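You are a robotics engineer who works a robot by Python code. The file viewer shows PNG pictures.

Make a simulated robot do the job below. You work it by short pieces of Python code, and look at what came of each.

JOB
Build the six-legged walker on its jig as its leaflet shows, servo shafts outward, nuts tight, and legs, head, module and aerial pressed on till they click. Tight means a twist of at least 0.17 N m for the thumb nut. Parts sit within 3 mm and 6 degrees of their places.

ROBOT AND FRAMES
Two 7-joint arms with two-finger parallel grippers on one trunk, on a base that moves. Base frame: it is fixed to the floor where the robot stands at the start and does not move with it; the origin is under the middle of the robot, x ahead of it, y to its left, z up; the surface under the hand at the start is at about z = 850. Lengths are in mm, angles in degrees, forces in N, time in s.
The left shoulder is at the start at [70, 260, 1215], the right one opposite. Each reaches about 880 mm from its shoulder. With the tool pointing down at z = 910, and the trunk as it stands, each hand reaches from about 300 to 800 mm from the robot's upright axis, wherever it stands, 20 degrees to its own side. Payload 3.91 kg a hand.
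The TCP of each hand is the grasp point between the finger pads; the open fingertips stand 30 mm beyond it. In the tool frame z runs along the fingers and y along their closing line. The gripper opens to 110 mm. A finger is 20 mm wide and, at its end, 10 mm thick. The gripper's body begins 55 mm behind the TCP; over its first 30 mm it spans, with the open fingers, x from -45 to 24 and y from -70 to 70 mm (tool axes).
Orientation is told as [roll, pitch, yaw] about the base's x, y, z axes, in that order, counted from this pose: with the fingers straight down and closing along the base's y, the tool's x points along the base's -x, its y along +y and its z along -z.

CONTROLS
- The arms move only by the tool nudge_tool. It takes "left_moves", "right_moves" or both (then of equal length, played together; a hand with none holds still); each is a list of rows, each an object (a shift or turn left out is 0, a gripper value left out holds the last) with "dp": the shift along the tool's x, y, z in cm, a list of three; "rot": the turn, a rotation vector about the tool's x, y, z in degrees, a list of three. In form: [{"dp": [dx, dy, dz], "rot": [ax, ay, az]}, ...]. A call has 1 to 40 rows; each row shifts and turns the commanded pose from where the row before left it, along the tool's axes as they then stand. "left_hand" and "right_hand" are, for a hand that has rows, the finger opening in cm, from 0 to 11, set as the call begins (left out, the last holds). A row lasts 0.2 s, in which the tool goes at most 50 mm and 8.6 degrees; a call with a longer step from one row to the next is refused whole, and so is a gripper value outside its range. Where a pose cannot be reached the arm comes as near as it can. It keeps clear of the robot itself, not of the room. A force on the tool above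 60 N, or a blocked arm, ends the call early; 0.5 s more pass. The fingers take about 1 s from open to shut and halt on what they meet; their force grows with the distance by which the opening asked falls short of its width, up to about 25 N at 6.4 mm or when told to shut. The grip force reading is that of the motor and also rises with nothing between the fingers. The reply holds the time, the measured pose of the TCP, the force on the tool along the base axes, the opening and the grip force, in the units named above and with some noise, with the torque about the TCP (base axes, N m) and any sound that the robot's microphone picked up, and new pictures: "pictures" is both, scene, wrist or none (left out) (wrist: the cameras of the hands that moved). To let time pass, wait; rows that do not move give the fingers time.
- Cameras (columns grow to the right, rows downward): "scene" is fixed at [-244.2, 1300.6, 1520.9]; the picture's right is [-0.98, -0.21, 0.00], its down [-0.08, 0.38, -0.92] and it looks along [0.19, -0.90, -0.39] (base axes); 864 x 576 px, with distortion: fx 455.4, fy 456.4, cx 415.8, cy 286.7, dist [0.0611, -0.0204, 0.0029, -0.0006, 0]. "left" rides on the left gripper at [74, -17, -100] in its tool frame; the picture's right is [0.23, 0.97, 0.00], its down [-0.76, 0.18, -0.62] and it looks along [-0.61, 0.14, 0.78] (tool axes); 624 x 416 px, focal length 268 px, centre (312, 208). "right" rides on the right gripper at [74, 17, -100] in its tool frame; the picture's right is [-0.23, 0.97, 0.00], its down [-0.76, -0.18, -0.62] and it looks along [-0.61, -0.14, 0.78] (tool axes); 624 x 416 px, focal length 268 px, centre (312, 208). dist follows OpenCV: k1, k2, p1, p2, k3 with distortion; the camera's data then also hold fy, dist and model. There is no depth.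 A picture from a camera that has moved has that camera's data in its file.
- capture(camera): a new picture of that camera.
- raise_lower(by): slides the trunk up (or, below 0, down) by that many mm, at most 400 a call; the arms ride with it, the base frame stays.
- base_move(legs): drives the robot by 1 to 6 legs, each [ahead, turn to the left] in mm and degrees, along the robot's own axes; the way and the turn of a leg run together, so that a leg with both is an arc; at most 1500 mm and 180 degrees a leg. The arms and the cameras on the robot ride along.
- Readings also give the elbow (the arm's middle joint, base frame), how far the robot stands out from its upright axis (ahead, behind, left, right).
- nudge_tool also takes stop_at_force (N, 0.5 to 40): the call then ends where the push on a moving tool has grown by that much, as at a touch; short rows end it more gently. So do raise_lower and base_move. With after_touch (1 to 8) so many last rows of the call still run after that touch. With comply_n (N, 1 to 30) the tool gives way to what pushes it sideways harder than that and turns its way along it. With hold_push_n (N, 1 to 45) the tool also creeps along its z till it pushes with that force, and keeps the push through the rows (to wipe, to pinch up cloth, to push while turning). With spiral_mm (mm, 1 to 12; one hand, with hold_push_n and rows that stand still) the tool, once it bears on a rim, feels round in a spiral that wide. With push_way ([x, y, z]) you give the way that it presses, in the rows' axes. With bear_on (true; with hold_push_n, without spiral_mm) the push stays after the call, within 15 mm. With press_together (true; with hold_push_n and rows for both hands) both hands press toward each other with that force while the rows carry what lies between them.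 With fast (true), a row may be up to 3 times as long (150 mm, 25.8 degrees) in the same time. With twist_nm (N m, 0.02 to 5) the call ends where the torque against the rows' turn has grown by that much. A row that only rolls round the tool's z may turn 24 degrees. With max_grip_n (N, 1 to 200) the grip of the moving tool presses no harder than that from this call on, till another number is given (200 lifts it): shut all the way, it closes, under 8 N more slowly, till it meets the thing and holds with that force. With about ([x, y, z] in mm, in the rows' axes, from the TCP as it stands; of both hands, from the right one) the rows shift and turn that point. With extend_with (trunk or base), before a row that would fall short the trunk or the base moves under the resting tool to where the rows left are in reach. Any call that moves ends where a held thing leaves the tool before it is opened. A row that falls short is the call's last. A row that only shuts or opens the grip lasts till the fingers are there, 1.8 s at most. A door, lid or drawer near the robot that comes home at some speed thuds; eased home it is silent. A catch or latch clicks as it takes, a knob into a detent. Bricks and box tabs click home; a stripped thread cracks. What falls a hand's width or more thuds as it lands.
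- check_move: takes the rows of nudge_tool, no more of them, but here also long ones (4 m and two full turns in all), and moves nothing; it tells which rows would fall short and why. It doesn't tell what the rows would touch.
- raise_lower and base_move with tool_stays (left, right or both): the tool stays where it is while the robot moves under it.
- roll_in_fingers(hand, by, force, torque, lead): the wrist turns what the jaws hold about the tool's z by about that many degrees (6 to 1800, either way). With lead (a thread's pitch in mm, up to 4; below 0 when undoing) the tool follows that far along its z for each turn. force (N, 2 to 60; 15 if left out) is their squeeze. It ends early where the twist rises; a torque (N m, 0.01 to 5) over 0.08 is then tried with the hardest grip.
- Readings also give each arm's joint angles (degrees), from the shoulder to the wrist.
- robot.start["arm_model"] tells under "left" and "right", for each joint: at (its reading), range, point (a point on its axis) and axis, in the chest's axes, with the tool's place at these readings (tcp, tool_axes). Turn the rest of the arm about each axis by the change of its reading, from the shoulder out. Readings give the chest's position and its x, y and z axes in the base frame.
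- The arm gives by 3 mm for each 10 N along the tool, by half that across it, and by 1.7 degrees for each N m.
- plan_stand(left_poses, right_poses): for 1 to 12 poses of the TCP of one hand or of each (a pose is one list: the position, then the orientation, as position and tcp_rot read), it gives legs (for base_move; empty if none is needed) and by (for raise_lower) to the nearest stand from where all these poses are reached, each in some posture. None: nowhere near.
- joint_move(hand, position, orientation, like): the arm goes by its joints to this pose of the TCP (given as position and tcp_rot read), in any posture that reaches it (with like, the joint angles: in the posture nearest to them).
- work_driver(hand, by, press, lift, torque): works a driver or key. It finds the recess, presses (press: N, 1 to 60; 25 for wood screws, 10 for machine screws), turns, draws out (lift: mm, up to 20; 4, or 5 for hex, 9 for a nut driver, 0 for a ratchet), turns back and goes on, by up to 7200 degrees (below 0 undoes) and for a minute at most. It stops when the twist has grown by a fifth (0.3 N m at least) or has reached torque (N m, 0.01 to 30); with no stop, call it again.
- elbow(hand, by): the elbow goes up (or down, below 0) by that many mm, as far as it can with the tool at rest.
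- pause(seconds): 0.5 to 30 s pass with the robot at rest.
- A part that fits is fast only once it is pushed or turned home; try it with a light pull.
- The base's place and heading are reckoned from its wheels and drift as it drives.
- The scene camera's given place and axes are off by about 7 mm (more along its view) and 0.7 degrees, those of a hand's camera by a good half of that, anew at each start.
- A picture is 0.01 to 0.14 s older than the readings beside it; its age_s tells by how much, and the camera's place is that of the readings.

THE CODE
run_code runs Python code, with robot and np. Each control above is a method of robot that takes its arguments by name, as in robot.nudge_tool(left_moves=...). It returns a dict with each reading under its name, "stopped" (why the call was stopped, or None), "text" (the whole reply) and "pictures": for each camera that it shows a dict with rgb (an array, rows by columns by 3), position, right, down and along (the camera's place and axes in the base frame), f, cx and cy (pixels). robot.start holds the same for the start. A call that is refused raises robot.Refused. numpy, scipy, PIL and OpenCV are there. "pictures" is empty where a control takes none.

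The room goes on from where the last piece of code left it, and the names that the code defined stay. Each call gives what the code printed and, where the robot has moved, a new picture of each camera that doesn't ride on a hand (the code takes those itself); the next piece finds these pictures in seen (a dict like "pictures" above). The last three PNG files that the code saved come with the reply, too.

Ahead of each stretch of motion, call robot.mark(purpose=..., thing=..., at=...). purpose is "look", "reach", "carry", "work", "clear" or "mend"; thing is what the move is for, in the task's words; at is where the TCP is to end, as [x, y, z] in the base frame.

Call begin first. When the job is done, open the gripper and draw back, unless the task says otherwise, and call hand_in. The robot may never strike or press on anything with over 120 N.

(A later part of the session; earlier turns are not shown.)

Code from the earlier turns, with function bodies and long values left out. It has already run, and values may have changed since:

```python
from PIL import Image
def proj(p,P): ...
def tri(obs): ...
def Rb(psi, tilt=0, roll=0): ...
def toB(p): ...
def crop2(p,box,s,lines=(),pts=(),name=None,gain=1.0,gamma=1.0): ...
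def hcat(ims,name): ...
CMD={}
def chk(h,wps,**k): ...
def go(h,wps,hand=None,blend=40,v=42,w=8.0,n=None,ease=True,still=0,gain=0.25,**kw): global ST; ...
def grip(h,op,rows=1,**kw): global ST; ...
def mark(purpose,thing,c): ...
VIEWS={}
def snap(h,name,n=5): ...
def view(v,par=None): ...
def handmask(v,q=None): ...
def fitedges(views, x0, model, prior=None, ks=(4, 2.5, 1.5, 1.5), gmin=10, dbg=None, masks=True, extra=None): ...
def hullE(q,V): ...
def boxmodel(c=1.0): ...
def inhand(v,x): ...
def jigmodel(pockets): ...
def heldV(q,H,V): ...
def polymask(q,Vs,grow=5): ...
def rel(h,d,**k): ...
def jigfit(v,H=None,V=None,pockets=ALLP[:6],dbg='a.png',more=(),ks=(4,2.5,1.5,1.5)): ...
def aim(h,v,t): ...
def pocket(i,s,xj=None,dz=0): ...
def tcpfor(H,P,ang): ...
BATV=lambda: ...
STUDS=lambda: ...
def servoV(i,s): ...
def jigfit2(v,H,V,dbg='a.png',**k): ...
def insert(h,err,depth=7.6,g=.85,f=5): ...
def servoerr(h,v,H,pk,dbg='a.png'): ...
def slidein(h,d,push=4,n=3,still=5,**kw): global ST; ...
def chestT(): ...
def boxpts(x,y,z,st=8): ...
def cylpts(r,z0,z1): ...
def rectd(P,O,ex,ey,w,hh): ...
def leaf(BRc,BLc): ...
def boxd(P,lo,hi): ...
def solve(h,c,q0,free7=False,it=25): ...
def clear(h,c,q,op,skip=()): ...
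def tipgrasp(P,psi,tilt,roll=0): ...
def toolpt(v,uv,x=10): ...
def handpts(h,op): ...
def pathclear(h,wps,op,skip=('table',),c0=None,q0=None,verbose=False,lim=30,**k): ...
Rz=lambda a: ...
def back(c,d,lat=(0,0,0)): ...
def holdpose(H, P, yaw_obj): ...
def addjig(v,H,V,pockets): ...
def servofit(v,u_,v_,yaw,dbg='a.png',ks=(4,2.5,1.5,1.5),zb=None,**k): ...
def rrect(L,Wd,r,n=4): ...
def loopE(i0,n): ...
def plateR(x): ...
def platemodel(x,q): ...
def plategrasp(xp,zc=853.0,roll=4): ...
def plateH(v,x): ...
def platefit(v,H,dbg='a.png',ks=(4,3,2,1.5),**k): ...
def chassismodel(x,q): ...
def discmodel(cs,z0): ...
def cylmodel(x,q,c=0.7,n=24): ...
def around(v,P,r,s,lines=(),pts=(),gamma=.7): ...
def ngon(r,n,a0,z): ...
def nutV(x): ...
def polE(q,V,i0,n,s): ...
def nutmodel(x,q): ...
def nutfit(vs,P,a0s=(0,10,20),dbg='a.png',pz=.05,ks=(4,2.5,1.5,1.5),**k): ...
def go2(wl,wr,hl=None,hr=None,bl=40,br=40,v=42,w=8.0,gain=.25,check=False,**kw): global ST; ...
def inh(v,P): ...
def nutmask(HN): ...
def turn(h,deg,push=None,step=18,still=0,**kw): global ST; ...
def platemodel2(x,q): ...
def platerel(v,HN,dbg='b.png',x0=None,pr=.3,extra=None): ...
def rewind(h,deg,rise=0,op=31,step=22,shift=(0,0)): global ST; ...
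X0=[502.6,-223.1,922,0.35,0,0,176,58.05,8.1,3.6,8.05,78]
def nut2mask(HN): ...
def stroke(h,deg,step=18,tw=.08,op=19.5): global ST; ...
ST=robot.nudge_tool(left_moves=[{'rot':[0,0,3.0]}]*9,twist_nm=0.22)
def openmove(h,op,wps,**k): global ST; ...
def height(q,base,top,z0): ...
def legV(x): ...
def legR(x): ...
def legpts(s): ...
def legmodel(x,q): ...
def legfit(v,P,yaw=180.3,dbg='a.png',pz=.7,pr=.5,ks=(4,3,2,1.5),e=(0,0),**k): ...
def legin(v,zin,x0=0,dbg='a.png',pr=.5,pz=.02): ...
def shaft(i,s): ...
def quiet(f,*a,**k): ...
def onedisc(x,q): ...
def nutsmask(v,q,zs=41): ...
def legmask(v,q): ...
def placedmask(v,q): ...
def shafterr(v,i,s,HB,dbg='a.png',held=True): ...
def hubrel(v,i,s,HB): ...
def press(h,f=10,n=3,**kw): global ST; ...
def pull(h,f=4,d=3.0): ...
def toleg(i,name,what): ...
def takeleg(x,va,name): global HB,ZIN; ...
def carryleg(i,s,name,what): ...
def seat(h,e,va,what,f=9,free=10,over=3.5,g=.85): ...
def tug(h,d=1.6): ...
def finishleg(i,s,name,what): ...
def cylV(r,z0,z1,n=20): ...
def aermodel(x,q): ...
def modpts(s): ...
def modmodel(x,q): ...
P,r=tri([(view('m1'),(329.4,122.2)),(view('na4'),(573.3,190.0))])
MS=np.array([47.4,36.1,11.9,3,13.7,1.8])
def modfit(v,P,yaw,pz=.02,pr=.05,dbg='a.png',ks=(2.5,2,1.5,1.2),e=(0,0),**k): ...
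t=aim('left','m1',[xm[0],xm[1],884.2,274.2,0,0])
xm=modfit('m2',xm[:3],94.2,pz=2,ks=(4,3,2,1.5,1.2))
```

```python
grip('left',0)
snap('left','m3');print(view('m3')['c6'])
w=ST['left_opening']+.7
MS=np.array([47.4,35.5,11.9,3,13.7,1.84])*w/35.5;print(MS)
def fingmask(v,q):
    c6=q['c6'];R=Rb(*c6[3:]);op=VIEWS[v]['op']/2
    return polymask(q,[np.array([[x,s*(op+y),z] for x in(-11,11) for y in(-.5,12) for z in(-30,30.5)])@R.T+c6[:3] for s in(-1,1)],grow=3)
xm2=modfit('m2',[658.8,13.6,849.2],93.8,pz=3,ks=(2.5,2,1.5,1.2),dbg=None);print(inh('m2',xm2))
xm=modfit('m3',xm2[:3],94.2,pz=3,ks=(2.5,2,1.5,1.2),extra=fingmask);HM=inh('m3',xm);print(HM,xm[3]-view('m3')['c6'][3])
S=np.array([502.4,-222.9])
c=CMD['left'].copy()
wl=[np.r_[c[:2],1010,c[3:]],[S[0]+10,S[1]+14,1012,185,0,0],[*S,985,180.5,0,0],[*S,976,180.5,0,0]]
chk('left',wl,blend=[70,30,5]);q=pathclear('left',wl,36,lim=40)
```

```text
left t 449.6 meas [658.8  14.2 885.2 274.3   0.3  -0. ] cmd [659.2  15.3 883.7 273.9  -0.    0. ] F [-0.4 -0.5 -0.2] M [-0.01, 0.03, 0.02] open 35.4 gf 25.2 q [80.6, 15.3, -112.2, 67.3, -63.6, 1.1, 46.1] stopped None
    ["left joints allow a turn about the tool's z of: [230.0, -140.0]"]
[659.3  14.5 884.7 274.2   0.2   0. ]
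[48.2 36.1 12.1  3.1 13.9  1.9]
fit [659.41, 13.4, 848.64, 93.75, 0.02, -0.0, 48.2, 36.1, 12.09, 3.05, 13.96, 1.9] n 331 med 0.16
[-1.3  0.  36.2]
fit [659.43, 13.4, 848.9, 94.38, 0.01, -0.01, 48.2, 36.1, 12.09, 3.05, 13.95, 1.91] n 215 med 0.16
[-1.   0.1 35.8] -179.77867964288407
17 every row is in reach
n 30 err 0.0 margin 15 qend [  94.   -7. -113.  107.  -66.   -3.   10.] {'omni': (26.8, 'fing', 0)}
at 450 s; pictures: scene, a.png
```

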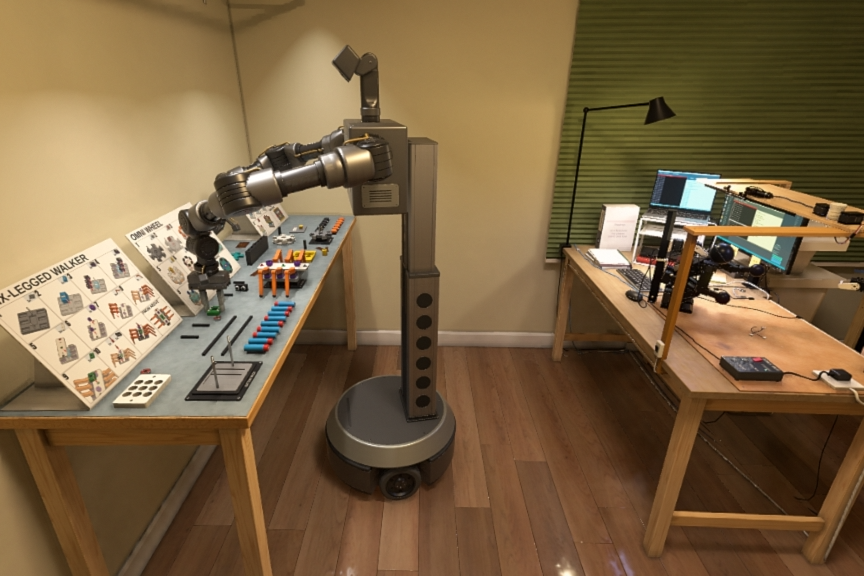

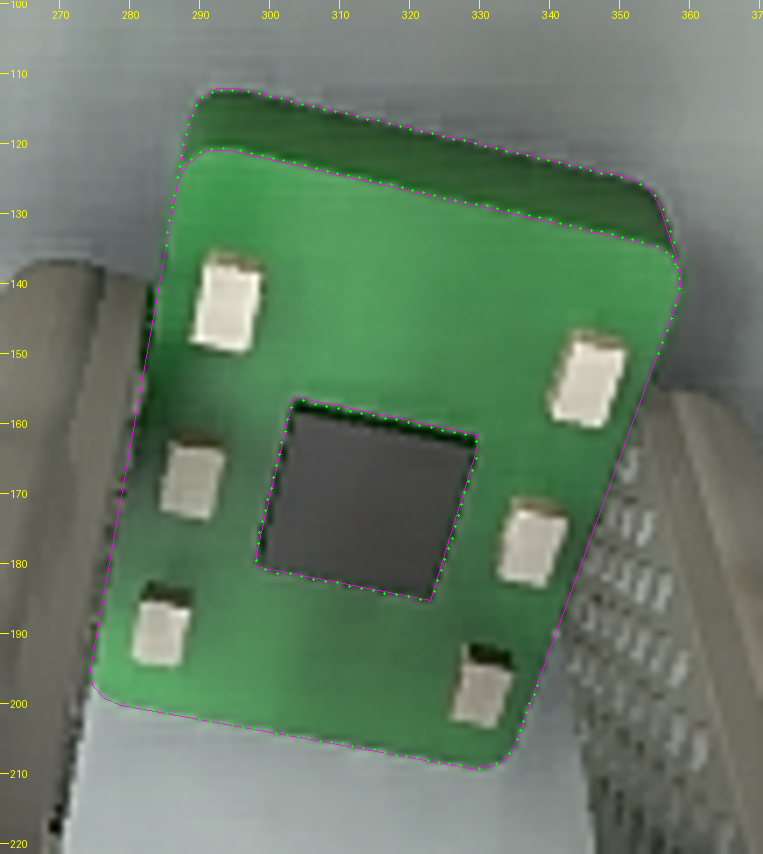

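```python
MS=np.array([48,36,12,3,13.9,1.9]);HM=np.array([-.8,.1,35.4])
S=np.array([502.4,-222.9])-(Rb(180.4)@HM)[:2]
wl=[np.r_[c[:2],1010,c[3:]],[S[0]+10,S[1]+14,1012,185,0,0],[*S,985,180.3,0,0],[*S,976,180.3,0,0]]
mark('carry','module',[*S,957.5])
go('left',wl,blend=[70,30,5])
def modheld(v,dbg='c.png'):
    c6=view(v)['c6'];P=c6[:3]+Rb(*c6[3:])@HM
    x=modfit(v,P,c6[3]+.2,pz=1,pr=1,extra=fingmask,dbg=dbg);print('in hand',inh(v,x).round(2).tolist(),'dyaw',round(x[3]-c6[3],2));return x
def pegerr(v,h,Hb,du,Vheld,dbg='b.png',more=None):
    def ex(v,q):
        c6=q['c6'];m=nutsmask(v,q)|placedmask(v,q)|polymask(q,[V@Rb(*c6[3:]).T+c6[:3] for V in Vheld],grow=7)
        return m|more(v,q) if more else m
    xp=quiet(platerel,v,None,dbg=dbg,x0=X0,pr=.1,extra=ex);c6=view(v)['c6']
    e=c6[:3]+Rb(*c6[3:])@Hb-(xp[:3]+Rz(xp[3])@[du,0,0]);print('plate',xp[:6].round(2).tolist(),'err',e.round(2).tolist());return e
VM=[np.array([[x,y,z] for x in(-24,24) for y in(-18,18) for z in(-14,0)])+HM]
snap('left','m4');print(view('m4')['c6']);x=modheld('m4');e=pegerr('m4','left',HM,0,VM)
Image.fromarray(VIEWS['m4']['rgb']).resize((1248,832),Image.BICUBIC).save('a.png')
```

```text
left t 453.4 meas [ 504.7 -223.6  978.7  180.7    0.3   -0.1] cmd [ 503.6 -223.   976.7  180.4    0.1   -0. ] F [0.2 0.3 0.8] M [0.02, 0.02, -0.03] open 35.4 gf 25.0 q [94.4, -6.9, -113.5, 106.8, -65.6, -2.3, 10.8] stopped None
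    ["left joints allow a turn about the tool's z of: [190.0, -160.0]"]
[ 503.9 -224.   977.4  180.6    0.2   -0.1]
fit [502.89, -224.25, 941.83, 180.79, -0.17, 0.47, 48.0, 36.0, 12.0, 3.0, 13.88, 1.92] n 195 med 0.14
in hand [-0.91, 0.24, 35.54] dyaw 0.19
plate [503.21, -222.84, 920.72, 0.07, 0.01, 0.01] err [-0.2, -1.27, 21.25]
at 453 s; pictures: scene, c.png, b.png, a.png
```

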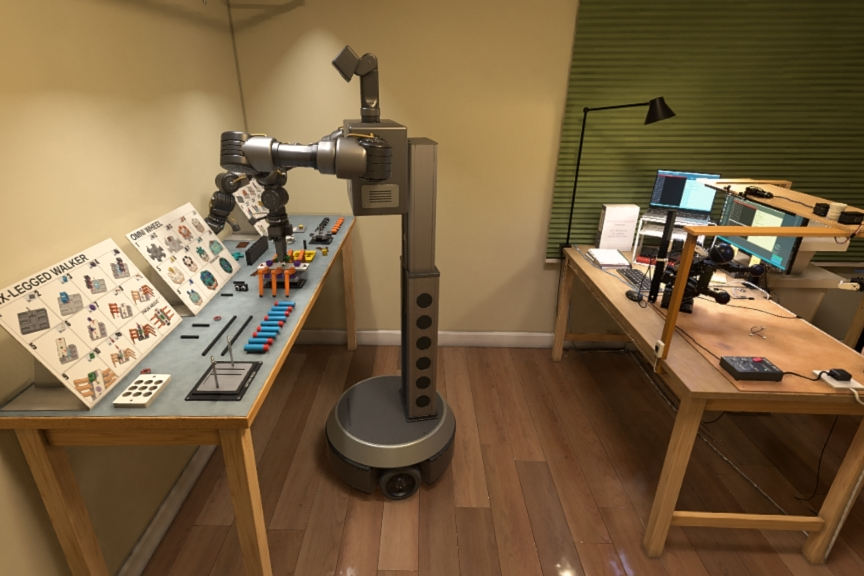

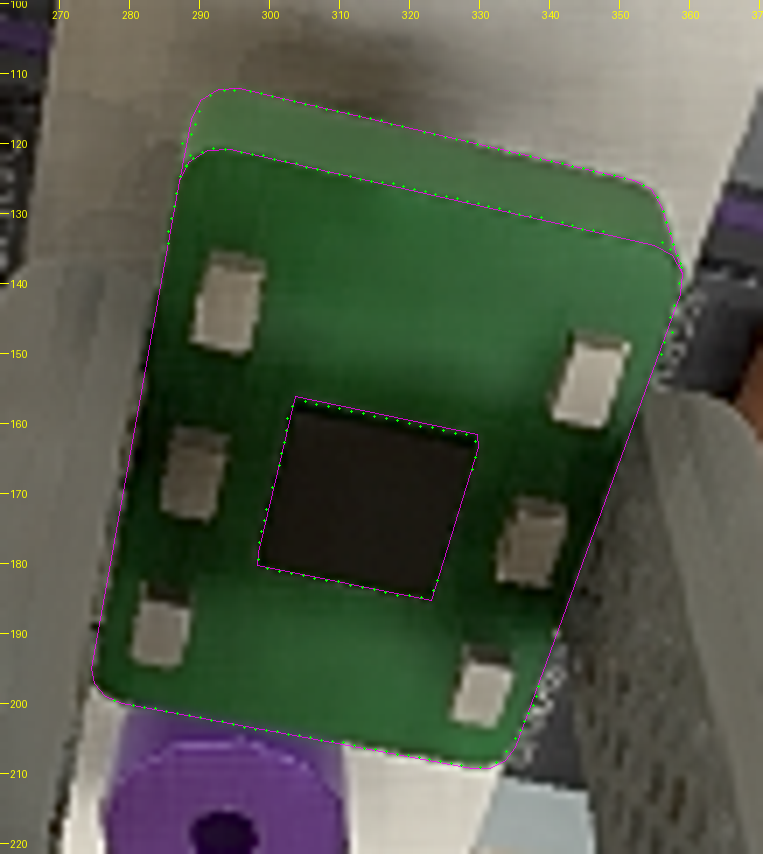

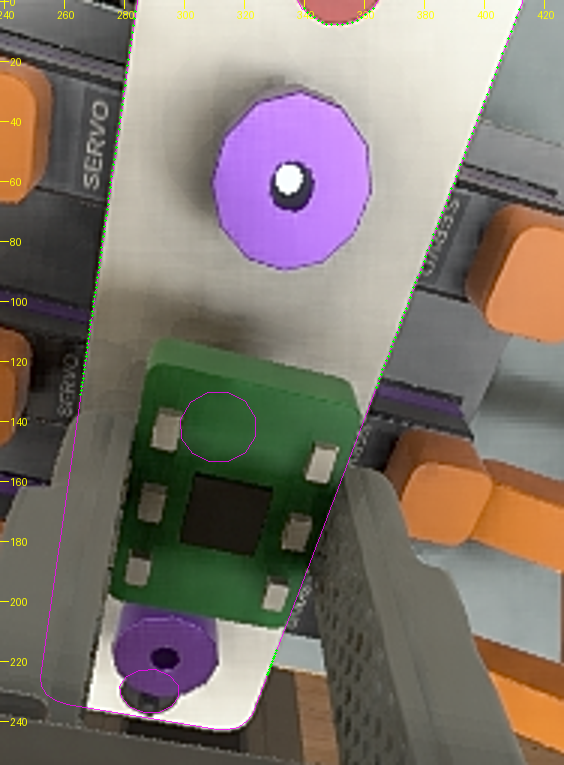

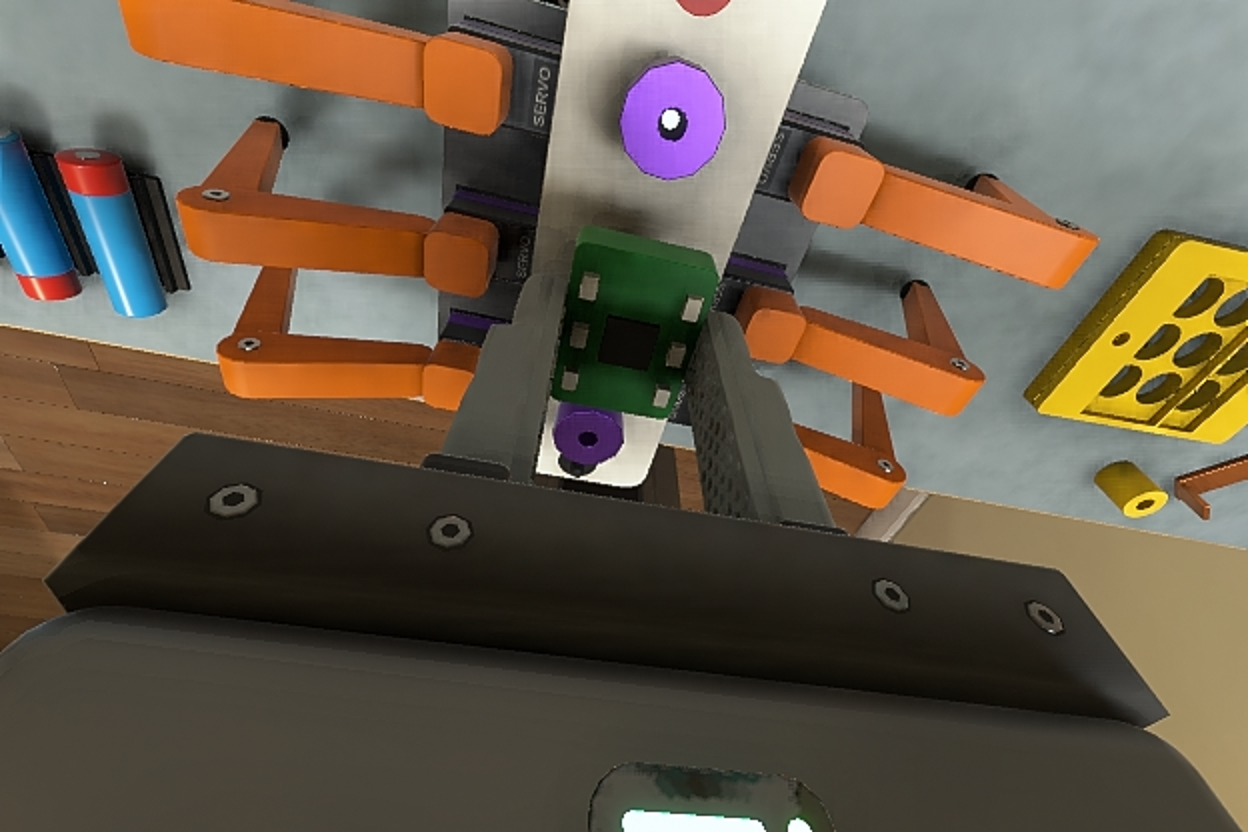

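```python
e=e+[-.1,-.1,0]
ok=seat('left',e,'m4','module',f=9,free=8,over=4);print(ok)
snap('left','m5');print(view('m5')['c6']);x=modheld('m5');e=pegerr('m5','left',HM,0,VM)
```

```text
shift [0.4 0.7]
left t 455.3 meas [ 503.9 -223.3  957.4  180.8    0.3   -0. ] cmd [ 503.9 -223.3  957.4  180.8    0.3   -0. ] F [ 0.2  1.  -4.7] M [0.01, -0.02, 0.02] open 35.4 gf 25.2 q [92.0, -7.1, -115.1, 105.1, -64.9, -4.3, 9.4] stopped stopped in row 6 (left hand): the force on the tool changed by as much as was asked; the commanded pose now lies on the row's line, as far along as the tool got
    ["left joints allow a turn about the tool's z of: [190.0, -160.0]", 'heard: snap', "stopped in row 6 (left hand): the force on the tool changed by as much as was asked; the commanded pose now lies on the row's line, as far along as the tool got"]
True
[ 503.9 -223.4  957.5  180.8    0.3   -0. ]
fit [503.02, -223.55, 922.18, 180.79, 0.37, 0.16, 48.0, 36.0, 12.0, 3.0, 13.88, 1.9] n 186 med 0.11
in hand [-0.76, 0.12, 35.29] dyaw -0.0
plate [503.52, -223.32, 921.2, 0.23, 0.05, 0.01] err [-0.54, -0.21, 0.86]
at 455 s; pictures: scene, c.png, b.png
```

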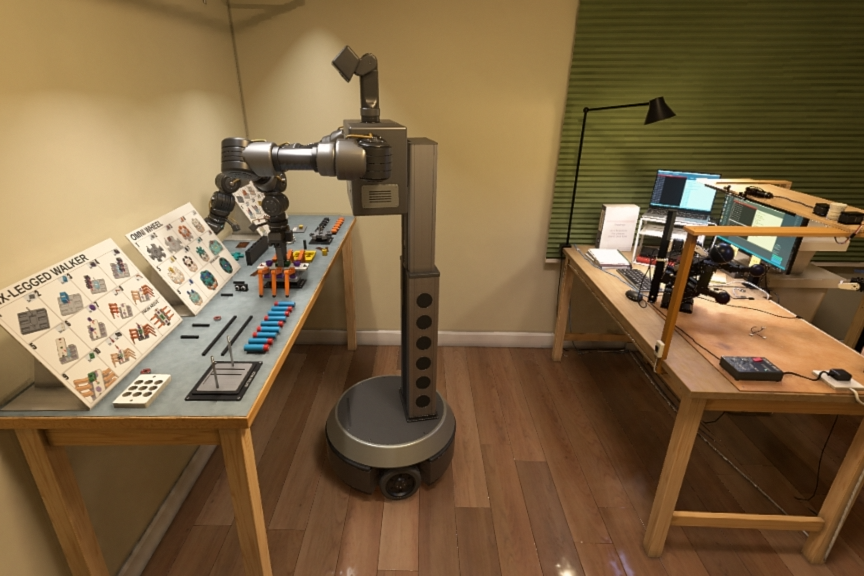

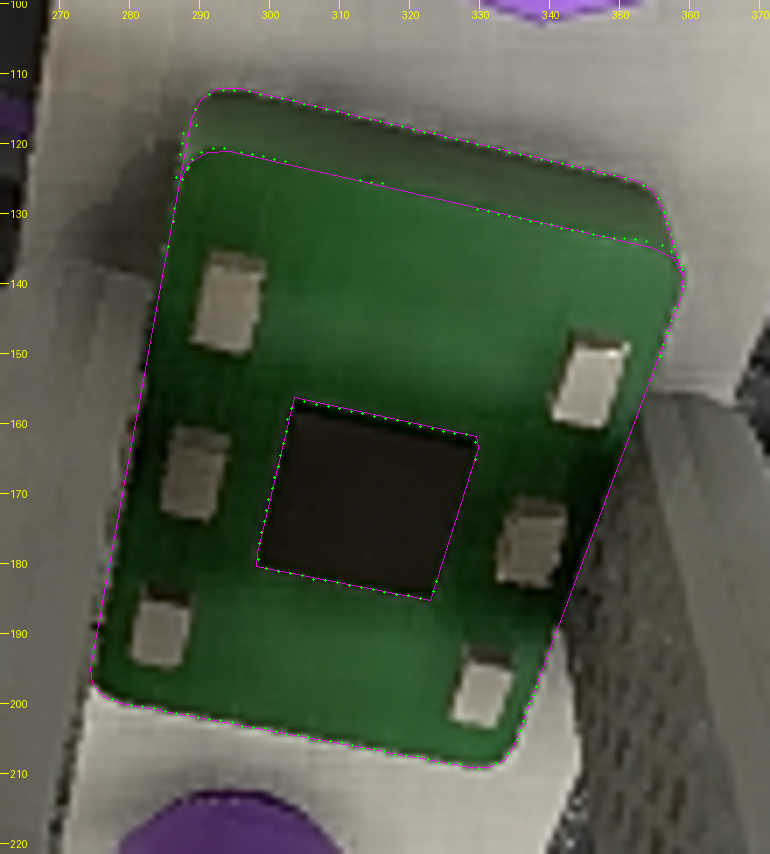

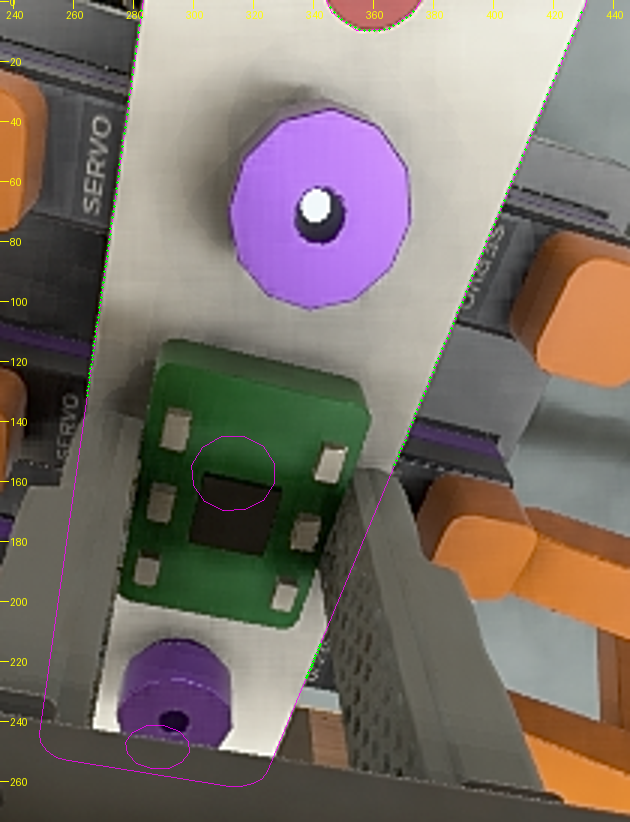

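```python
ims=[]
for v in VIEWS:
    q=view(v);uv=proj(q,np.array([[635,-160,862]]))[0]
    if 20<uv[0]<604 and 15<uv[1]<400 and (np.array([635,-160,862])-q['position'])@q['along']>0 and not handmask(v,q)[int(uv[1]),int(uv[0])]:
        d=np.linalg.norm(np.array([635,-160,862])-q['position']);ims.append((round(d),v))
print(sorted(ims))
hcat([around(v,(635,-160,862),35,7,gamma=.5) for v in['na4','l1a','l1e']],'a.png')
hcat([around(v,(635,-160,862),35,7,gamma=.5) for v in['na5','l3e','l3f']],'b.png')
```

```text
[(182, 's2c'), (207, 'b2'), (229, 'l3f'), (230, 'l3g'), (233, 's2g'), (238, 's2f'), (239, 's2e'), (241, 's2d'), (249, 'l3e'), (252, 'l2f'), (252, 's1e'), (253, 'l2g'), (255, 'b3'), (255, 'b3x'), (258, 's1d'), (264, 'na5'), (268, 'na4'), (268, 'na6'), (270, 'l2e'), (273, 'nb12'), (281, 'l1g'), (281, 'l1h'), (282, 'l1f'), (282, 'l1i'), (284, 'b1'), (301, 'l1e'), (357, 'l1c'), (365, 'l1d'), (367, 'l1b'), (378, 'l1a'), (387, 'l2c'), (397, 'l2a'), (494, 'p1'), (501, 'na0'), (501, 'na1'), (529, 'L1')]
na4 (352, 153, 422, 223) 7
l1a (91, 182, 161, 252) 7
l1e (89, 136, 159, 206) 7
na5 (353, 158, 423, 228) 7
l3e (178, 116, 248, 186) 7
l3f (170, 130, 240, 200) 7
at 455 s; pictures: a.png, b.png
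```

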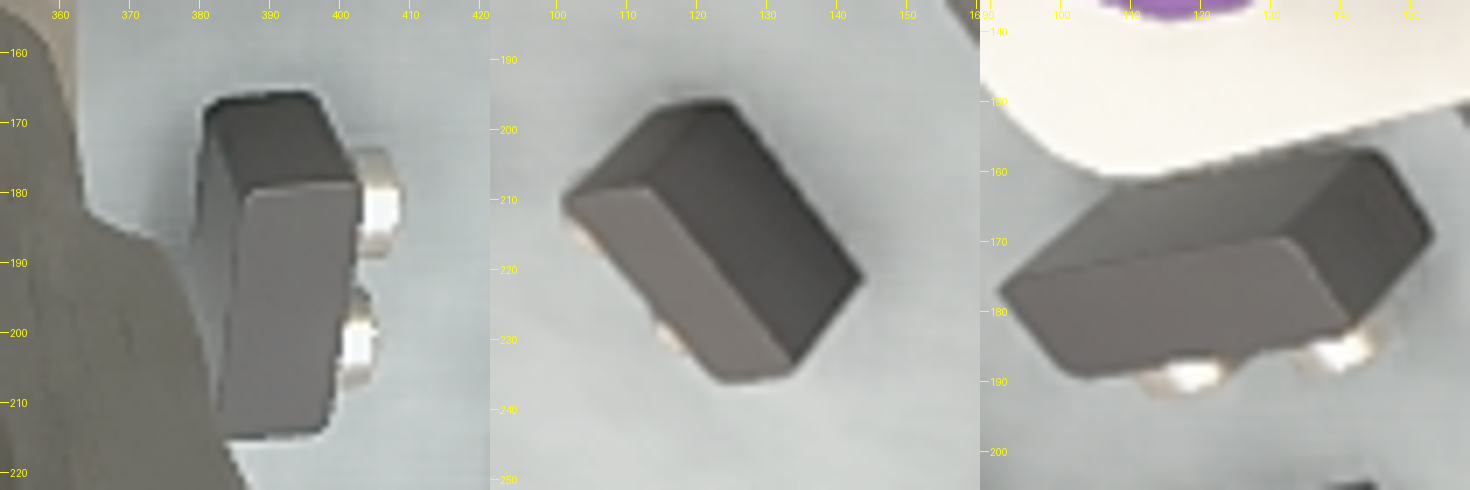

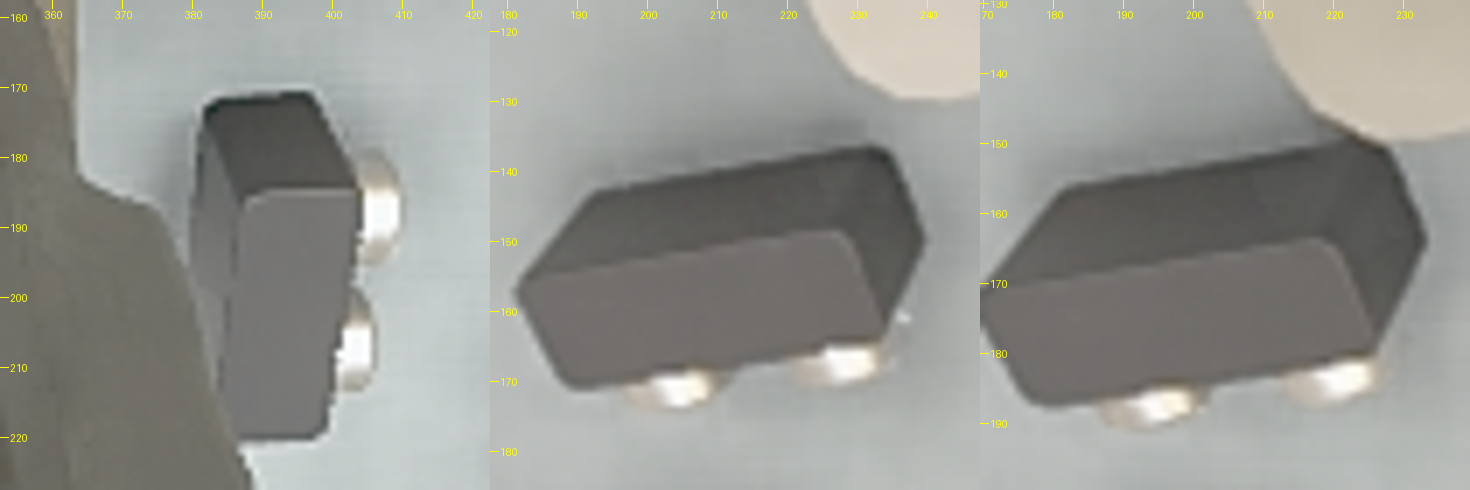

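```python
def headpts(s):
    L,Wd,H,r=s;T=rrect(L,Wd,r,3)
    return np.vstack([T+[0,0,H],T])
def eyes(s):
    L,Wd,H,r=s
    return [np.array([[sx*11+7.5*np.cos(t),y,H/2+7.5*np.sin(t)] for t in np.linspace(0,6.28,12) for y in(Wd/2,Wd/2+6)]) for sx in(-1,1)]
def headmodel(x,q):
    V=headpts(x[6:10])@legR(x).T+x[:3]
    if q is None:return V,None
    E=[(int(a),int(b)) for a,b in hullE(q,V)];have={frozenset(e) for e in E}
    E+=[e for e in loopE(0,16) if frozenset(e) not in have]
    return V,E
P,r=tri([(view('l3e'),(208,159.5)),(view('na4'),(392.3,197)),(view('l1a'),(117,222.5))]);print(P,r)
xh=fitedges(['l3e','na4','l1a','l1e'],np.r_[P[0],P[1],850.5,0,0,0,44,16,P[2]-850.5,2.5],headmodel,[5,5,.5,5,.02,.02,2,2,2,.3],ks=(3,2,1.5,1.2),dbg='a.png',gmin=6)
```

```text
[ 637.8 -157.5  872.3] [array([0.2, 0.8]), array([-0.3,  0.2]), array([ 0.6, -0.1])]
fit [637.64, -158.18, 849.77, -3.18, -0.0, -0.0, 41.47, 15.85, 23.08, 2.84] n 403 med 0.18
at 455 s; pictures: none, as the robot has not moved
```

```python
xh=fitedges(['l3e','na4'],xh,headmodel,[5,5,.5,5,.02,.02,2,2,2,.3],ks=(2,1.5,1.2),dbg='a.png',gmin=6)
def flip(im): return im.rotate(180)
hcat([flip(crop2(view('leaf'),(180,85,400,185),5,gamma=.8))],'b.png')
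hcat([crop2(view('m1'),(460,0,624,70),4),crop2(view('na1'),(390,0,624,260),4)],'c.png')
c=CMD['left'].copy()
th=np.array([637.6,-158.1,850+23.1-13+29.5,86.8,0,0])
wl=[np.r_[c[:2],1005,c[3],0,0],th+[0,0,105,0,0,0],th+[0,0,28,0,0,0]]
chk('left',wl+[th],blend=[25,35,5]);q=pathclear('left',wl+[th],52,lim=60,blend=[25,35,5])
```

```text
fit [639.15, -157.0, 847.46, -3.04, -0.0, -0.0, 41.96, 16.13, 23.41, 2.86] n 187 med 0.21
17 every row is in reach
n 25 err 0.0 margin 16 qend [  81.   -3. -114.   69.  -65.    0. -122.] {'omni': (41.0, 'fing', 24)}
at 455 s; pictures: scene, a.png, b.png, c.png
```

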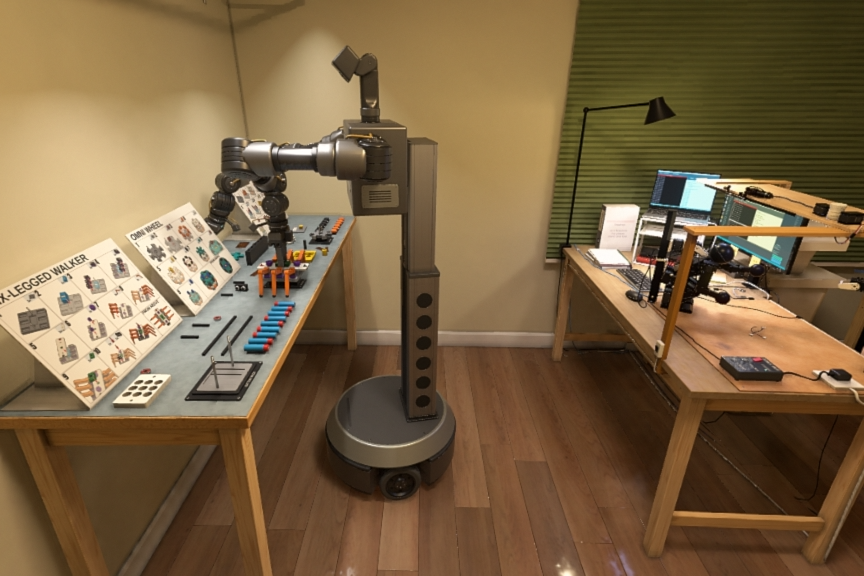

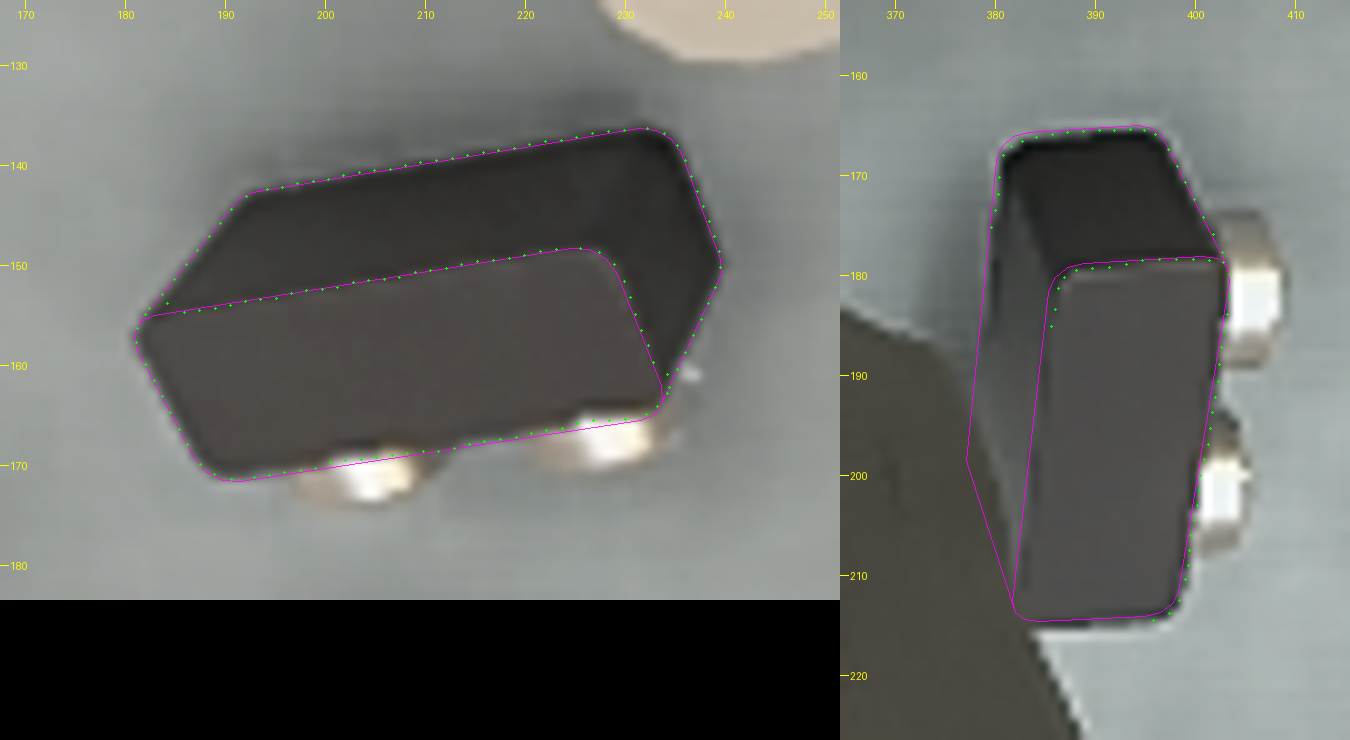

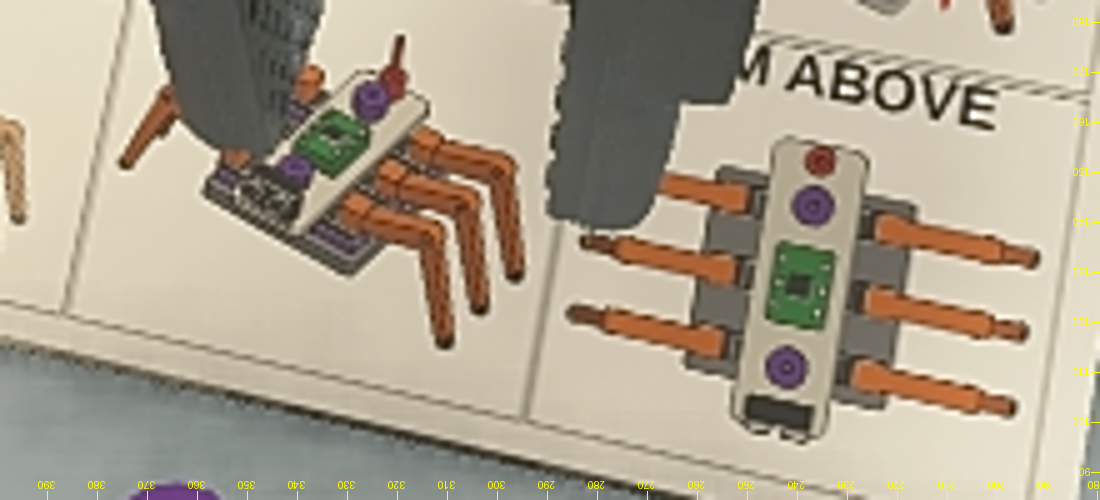

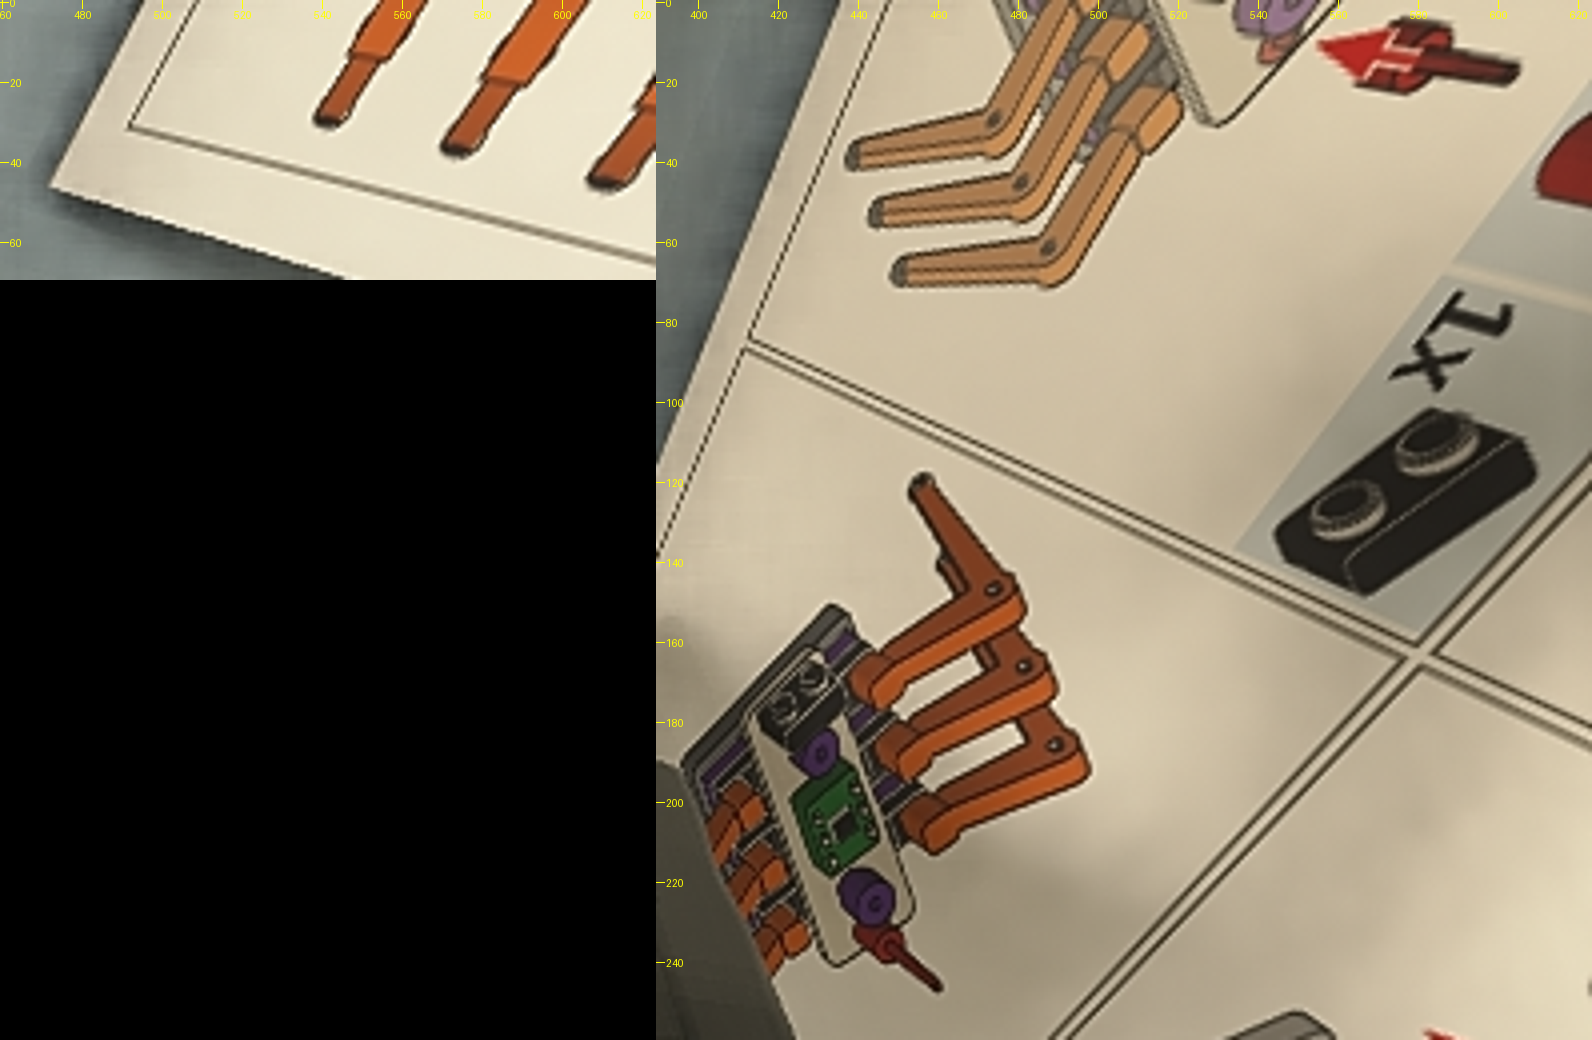

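```python
th=np.array([637.8,-158.0,891.5,86.9,0,0])
wl=[np.r_[c[:2],1005,c[3],0,0],th+[0,0,105,0,0,0],th+[0,0,24,0,0,0]]
mark('reach','head',th)
openmove('left',50,wl,blend=[25,35])
snap('left','h0');print(view('h0')['c6'])
HS=np.array([42,16,23.3,2.9])
def headfit(v,P,yaw,pz=.02,pr=.05,dbg='a.png',ks=(3,2,1.5,1.2),ps=.02,**k):
    return fitedges([v],np.r_[P,yaw,0,0,HS],headmodel,[5,5,pz,5,pr,pr,.02,ps,ps,.02],ks=ks,dbg=dbg,gmin=6,**k)
xh=headfit('h0',[637.8,-158,849.8],-3.1,pz=3,ps=1)
Image.fromarray(VIEWS['h0']['rgb']).resize((1248,832),Image.BICUBIC).save('b.png')
```

```text
left t 459.8 meas [ 638.7 -158.6  918.    86.4   -0.2    0.5] cmd [ 638.  -158.1  916.1   86.8   -0.1    0.1] F [1.1 0.5 0.6] M [-0.03, 0.01, 0.0] open 50.4 gf 0.2 q [92.2, -6.2, -129.2, 76.7, -51.3, 10.1, -109.8] stopped None
    ["left joints allow a turn about the tool's z of: [70.0, -300.0]"]
[ 638.7 -158.9  917.2   86.5   -0.1    0.3]
fit [637.61, -158.93, 849.05, -2.7, 0.01, -0.0, 42.0, 15.65, 23.62, 2.9] n 161 med 0.06
at 460 s; pictures: scene, a.png, b.png
```

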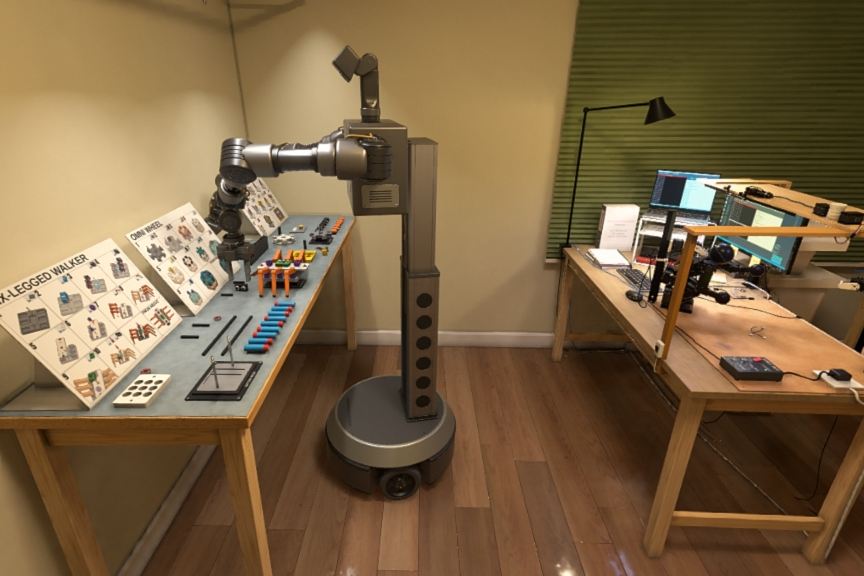

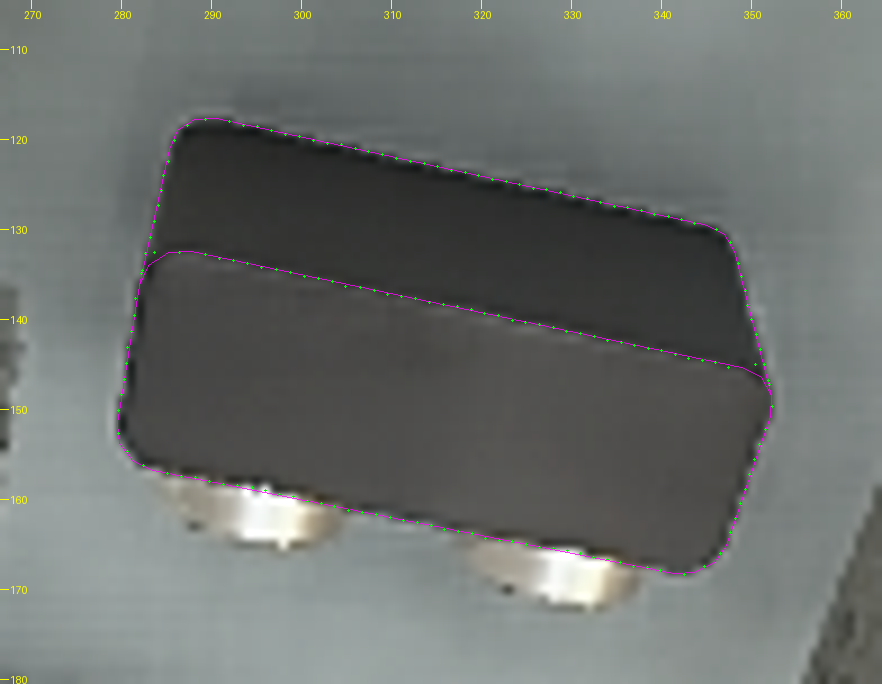

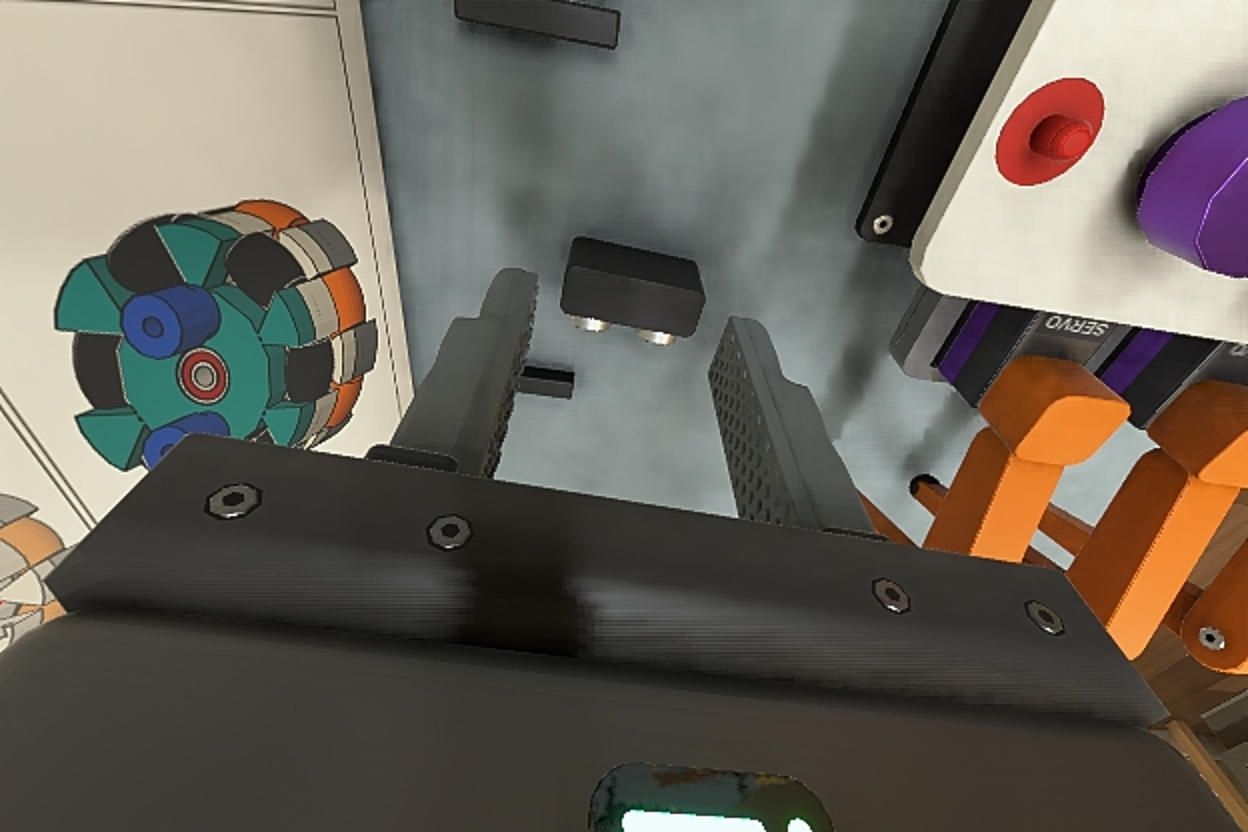

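```python
HS=np.array([42,15.7,23.6,2.9])
t=aim('left','h0',[xh[0]+.3,xh[1],890.0,87.3,0,0]);print(t)
go('left',[t],v=9,stop_at_force=6,gain=0)
snap('left','h1');print(view('h1')['c6']);xh1=headfit('h1',xh[:3],xh[3],pz=3,ps=1,dbg='b.png');print(inh('h1',xh1))
if not ST['stopped']:
    grip('left',0)
    snap('left','h2');print(view('h2')['c6']);xh2=headfit('h2',xh1[:3],xh1[3],pz=.3,extra=fingmask);print(inh('h2',xh2))
```

```text
[ 637.2 -158.2  888.9   87.5    0.    -0.1]
left t 461.5 meas [ 637.3 -157.9  891.4   87.6   -0.1   -0. ] cmd [ 637.2 -158.2  888.9   87.5    0.    -0.1] F [-0.8 -0.9 -0.2] M [-0.02, 0.0, 0.0] open 50.4 gf 0.1 q [87.1, -6.0, -126.9, 72.2, -53.9, 7.8, -112.9] stopped None
    ["left joints allow a turn about the tool's z of: [70.0, -300.0]"]
[ 637.3 -158.2  890.5   87.6   -0.1   -0. ]
fit [637.56, -158.33, 848.98, -2.79, 0.0, 0.0, 42.0, 15.72, 23.55, 2.9] n 182 med 0.07
[ 0.1 -0.3 41.5]
left t 462.5 meas [ 637.7 -158.1  891.9   87.6   -0.1   -0. ] cmd [ 637.2 -158.2  888.9   87.5    0.    -0.1] F [0.3 0.7 1.1] M [-0.02, 0.0, 0.0] open 40.9 gf 25.1 q [87.2, -6.1, -126.9, 72.1, -54.0, 8.0, -112.9] stopped None
    ["left joints allow a turn about the tool's z of: [70.0, -300.0]"]
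[ 637.5 -158.3  890.8   87.6   -0.1   -0.1]
fit [637.43, -158.37, 849.03, -2.59, -0.0, 0.01, 42.0, 15.7, 23.6, 2.9] n 132 med 0.06
[ 0.   0.  41.8]
at 463 s; pictures: scene, b.png, a.png
```

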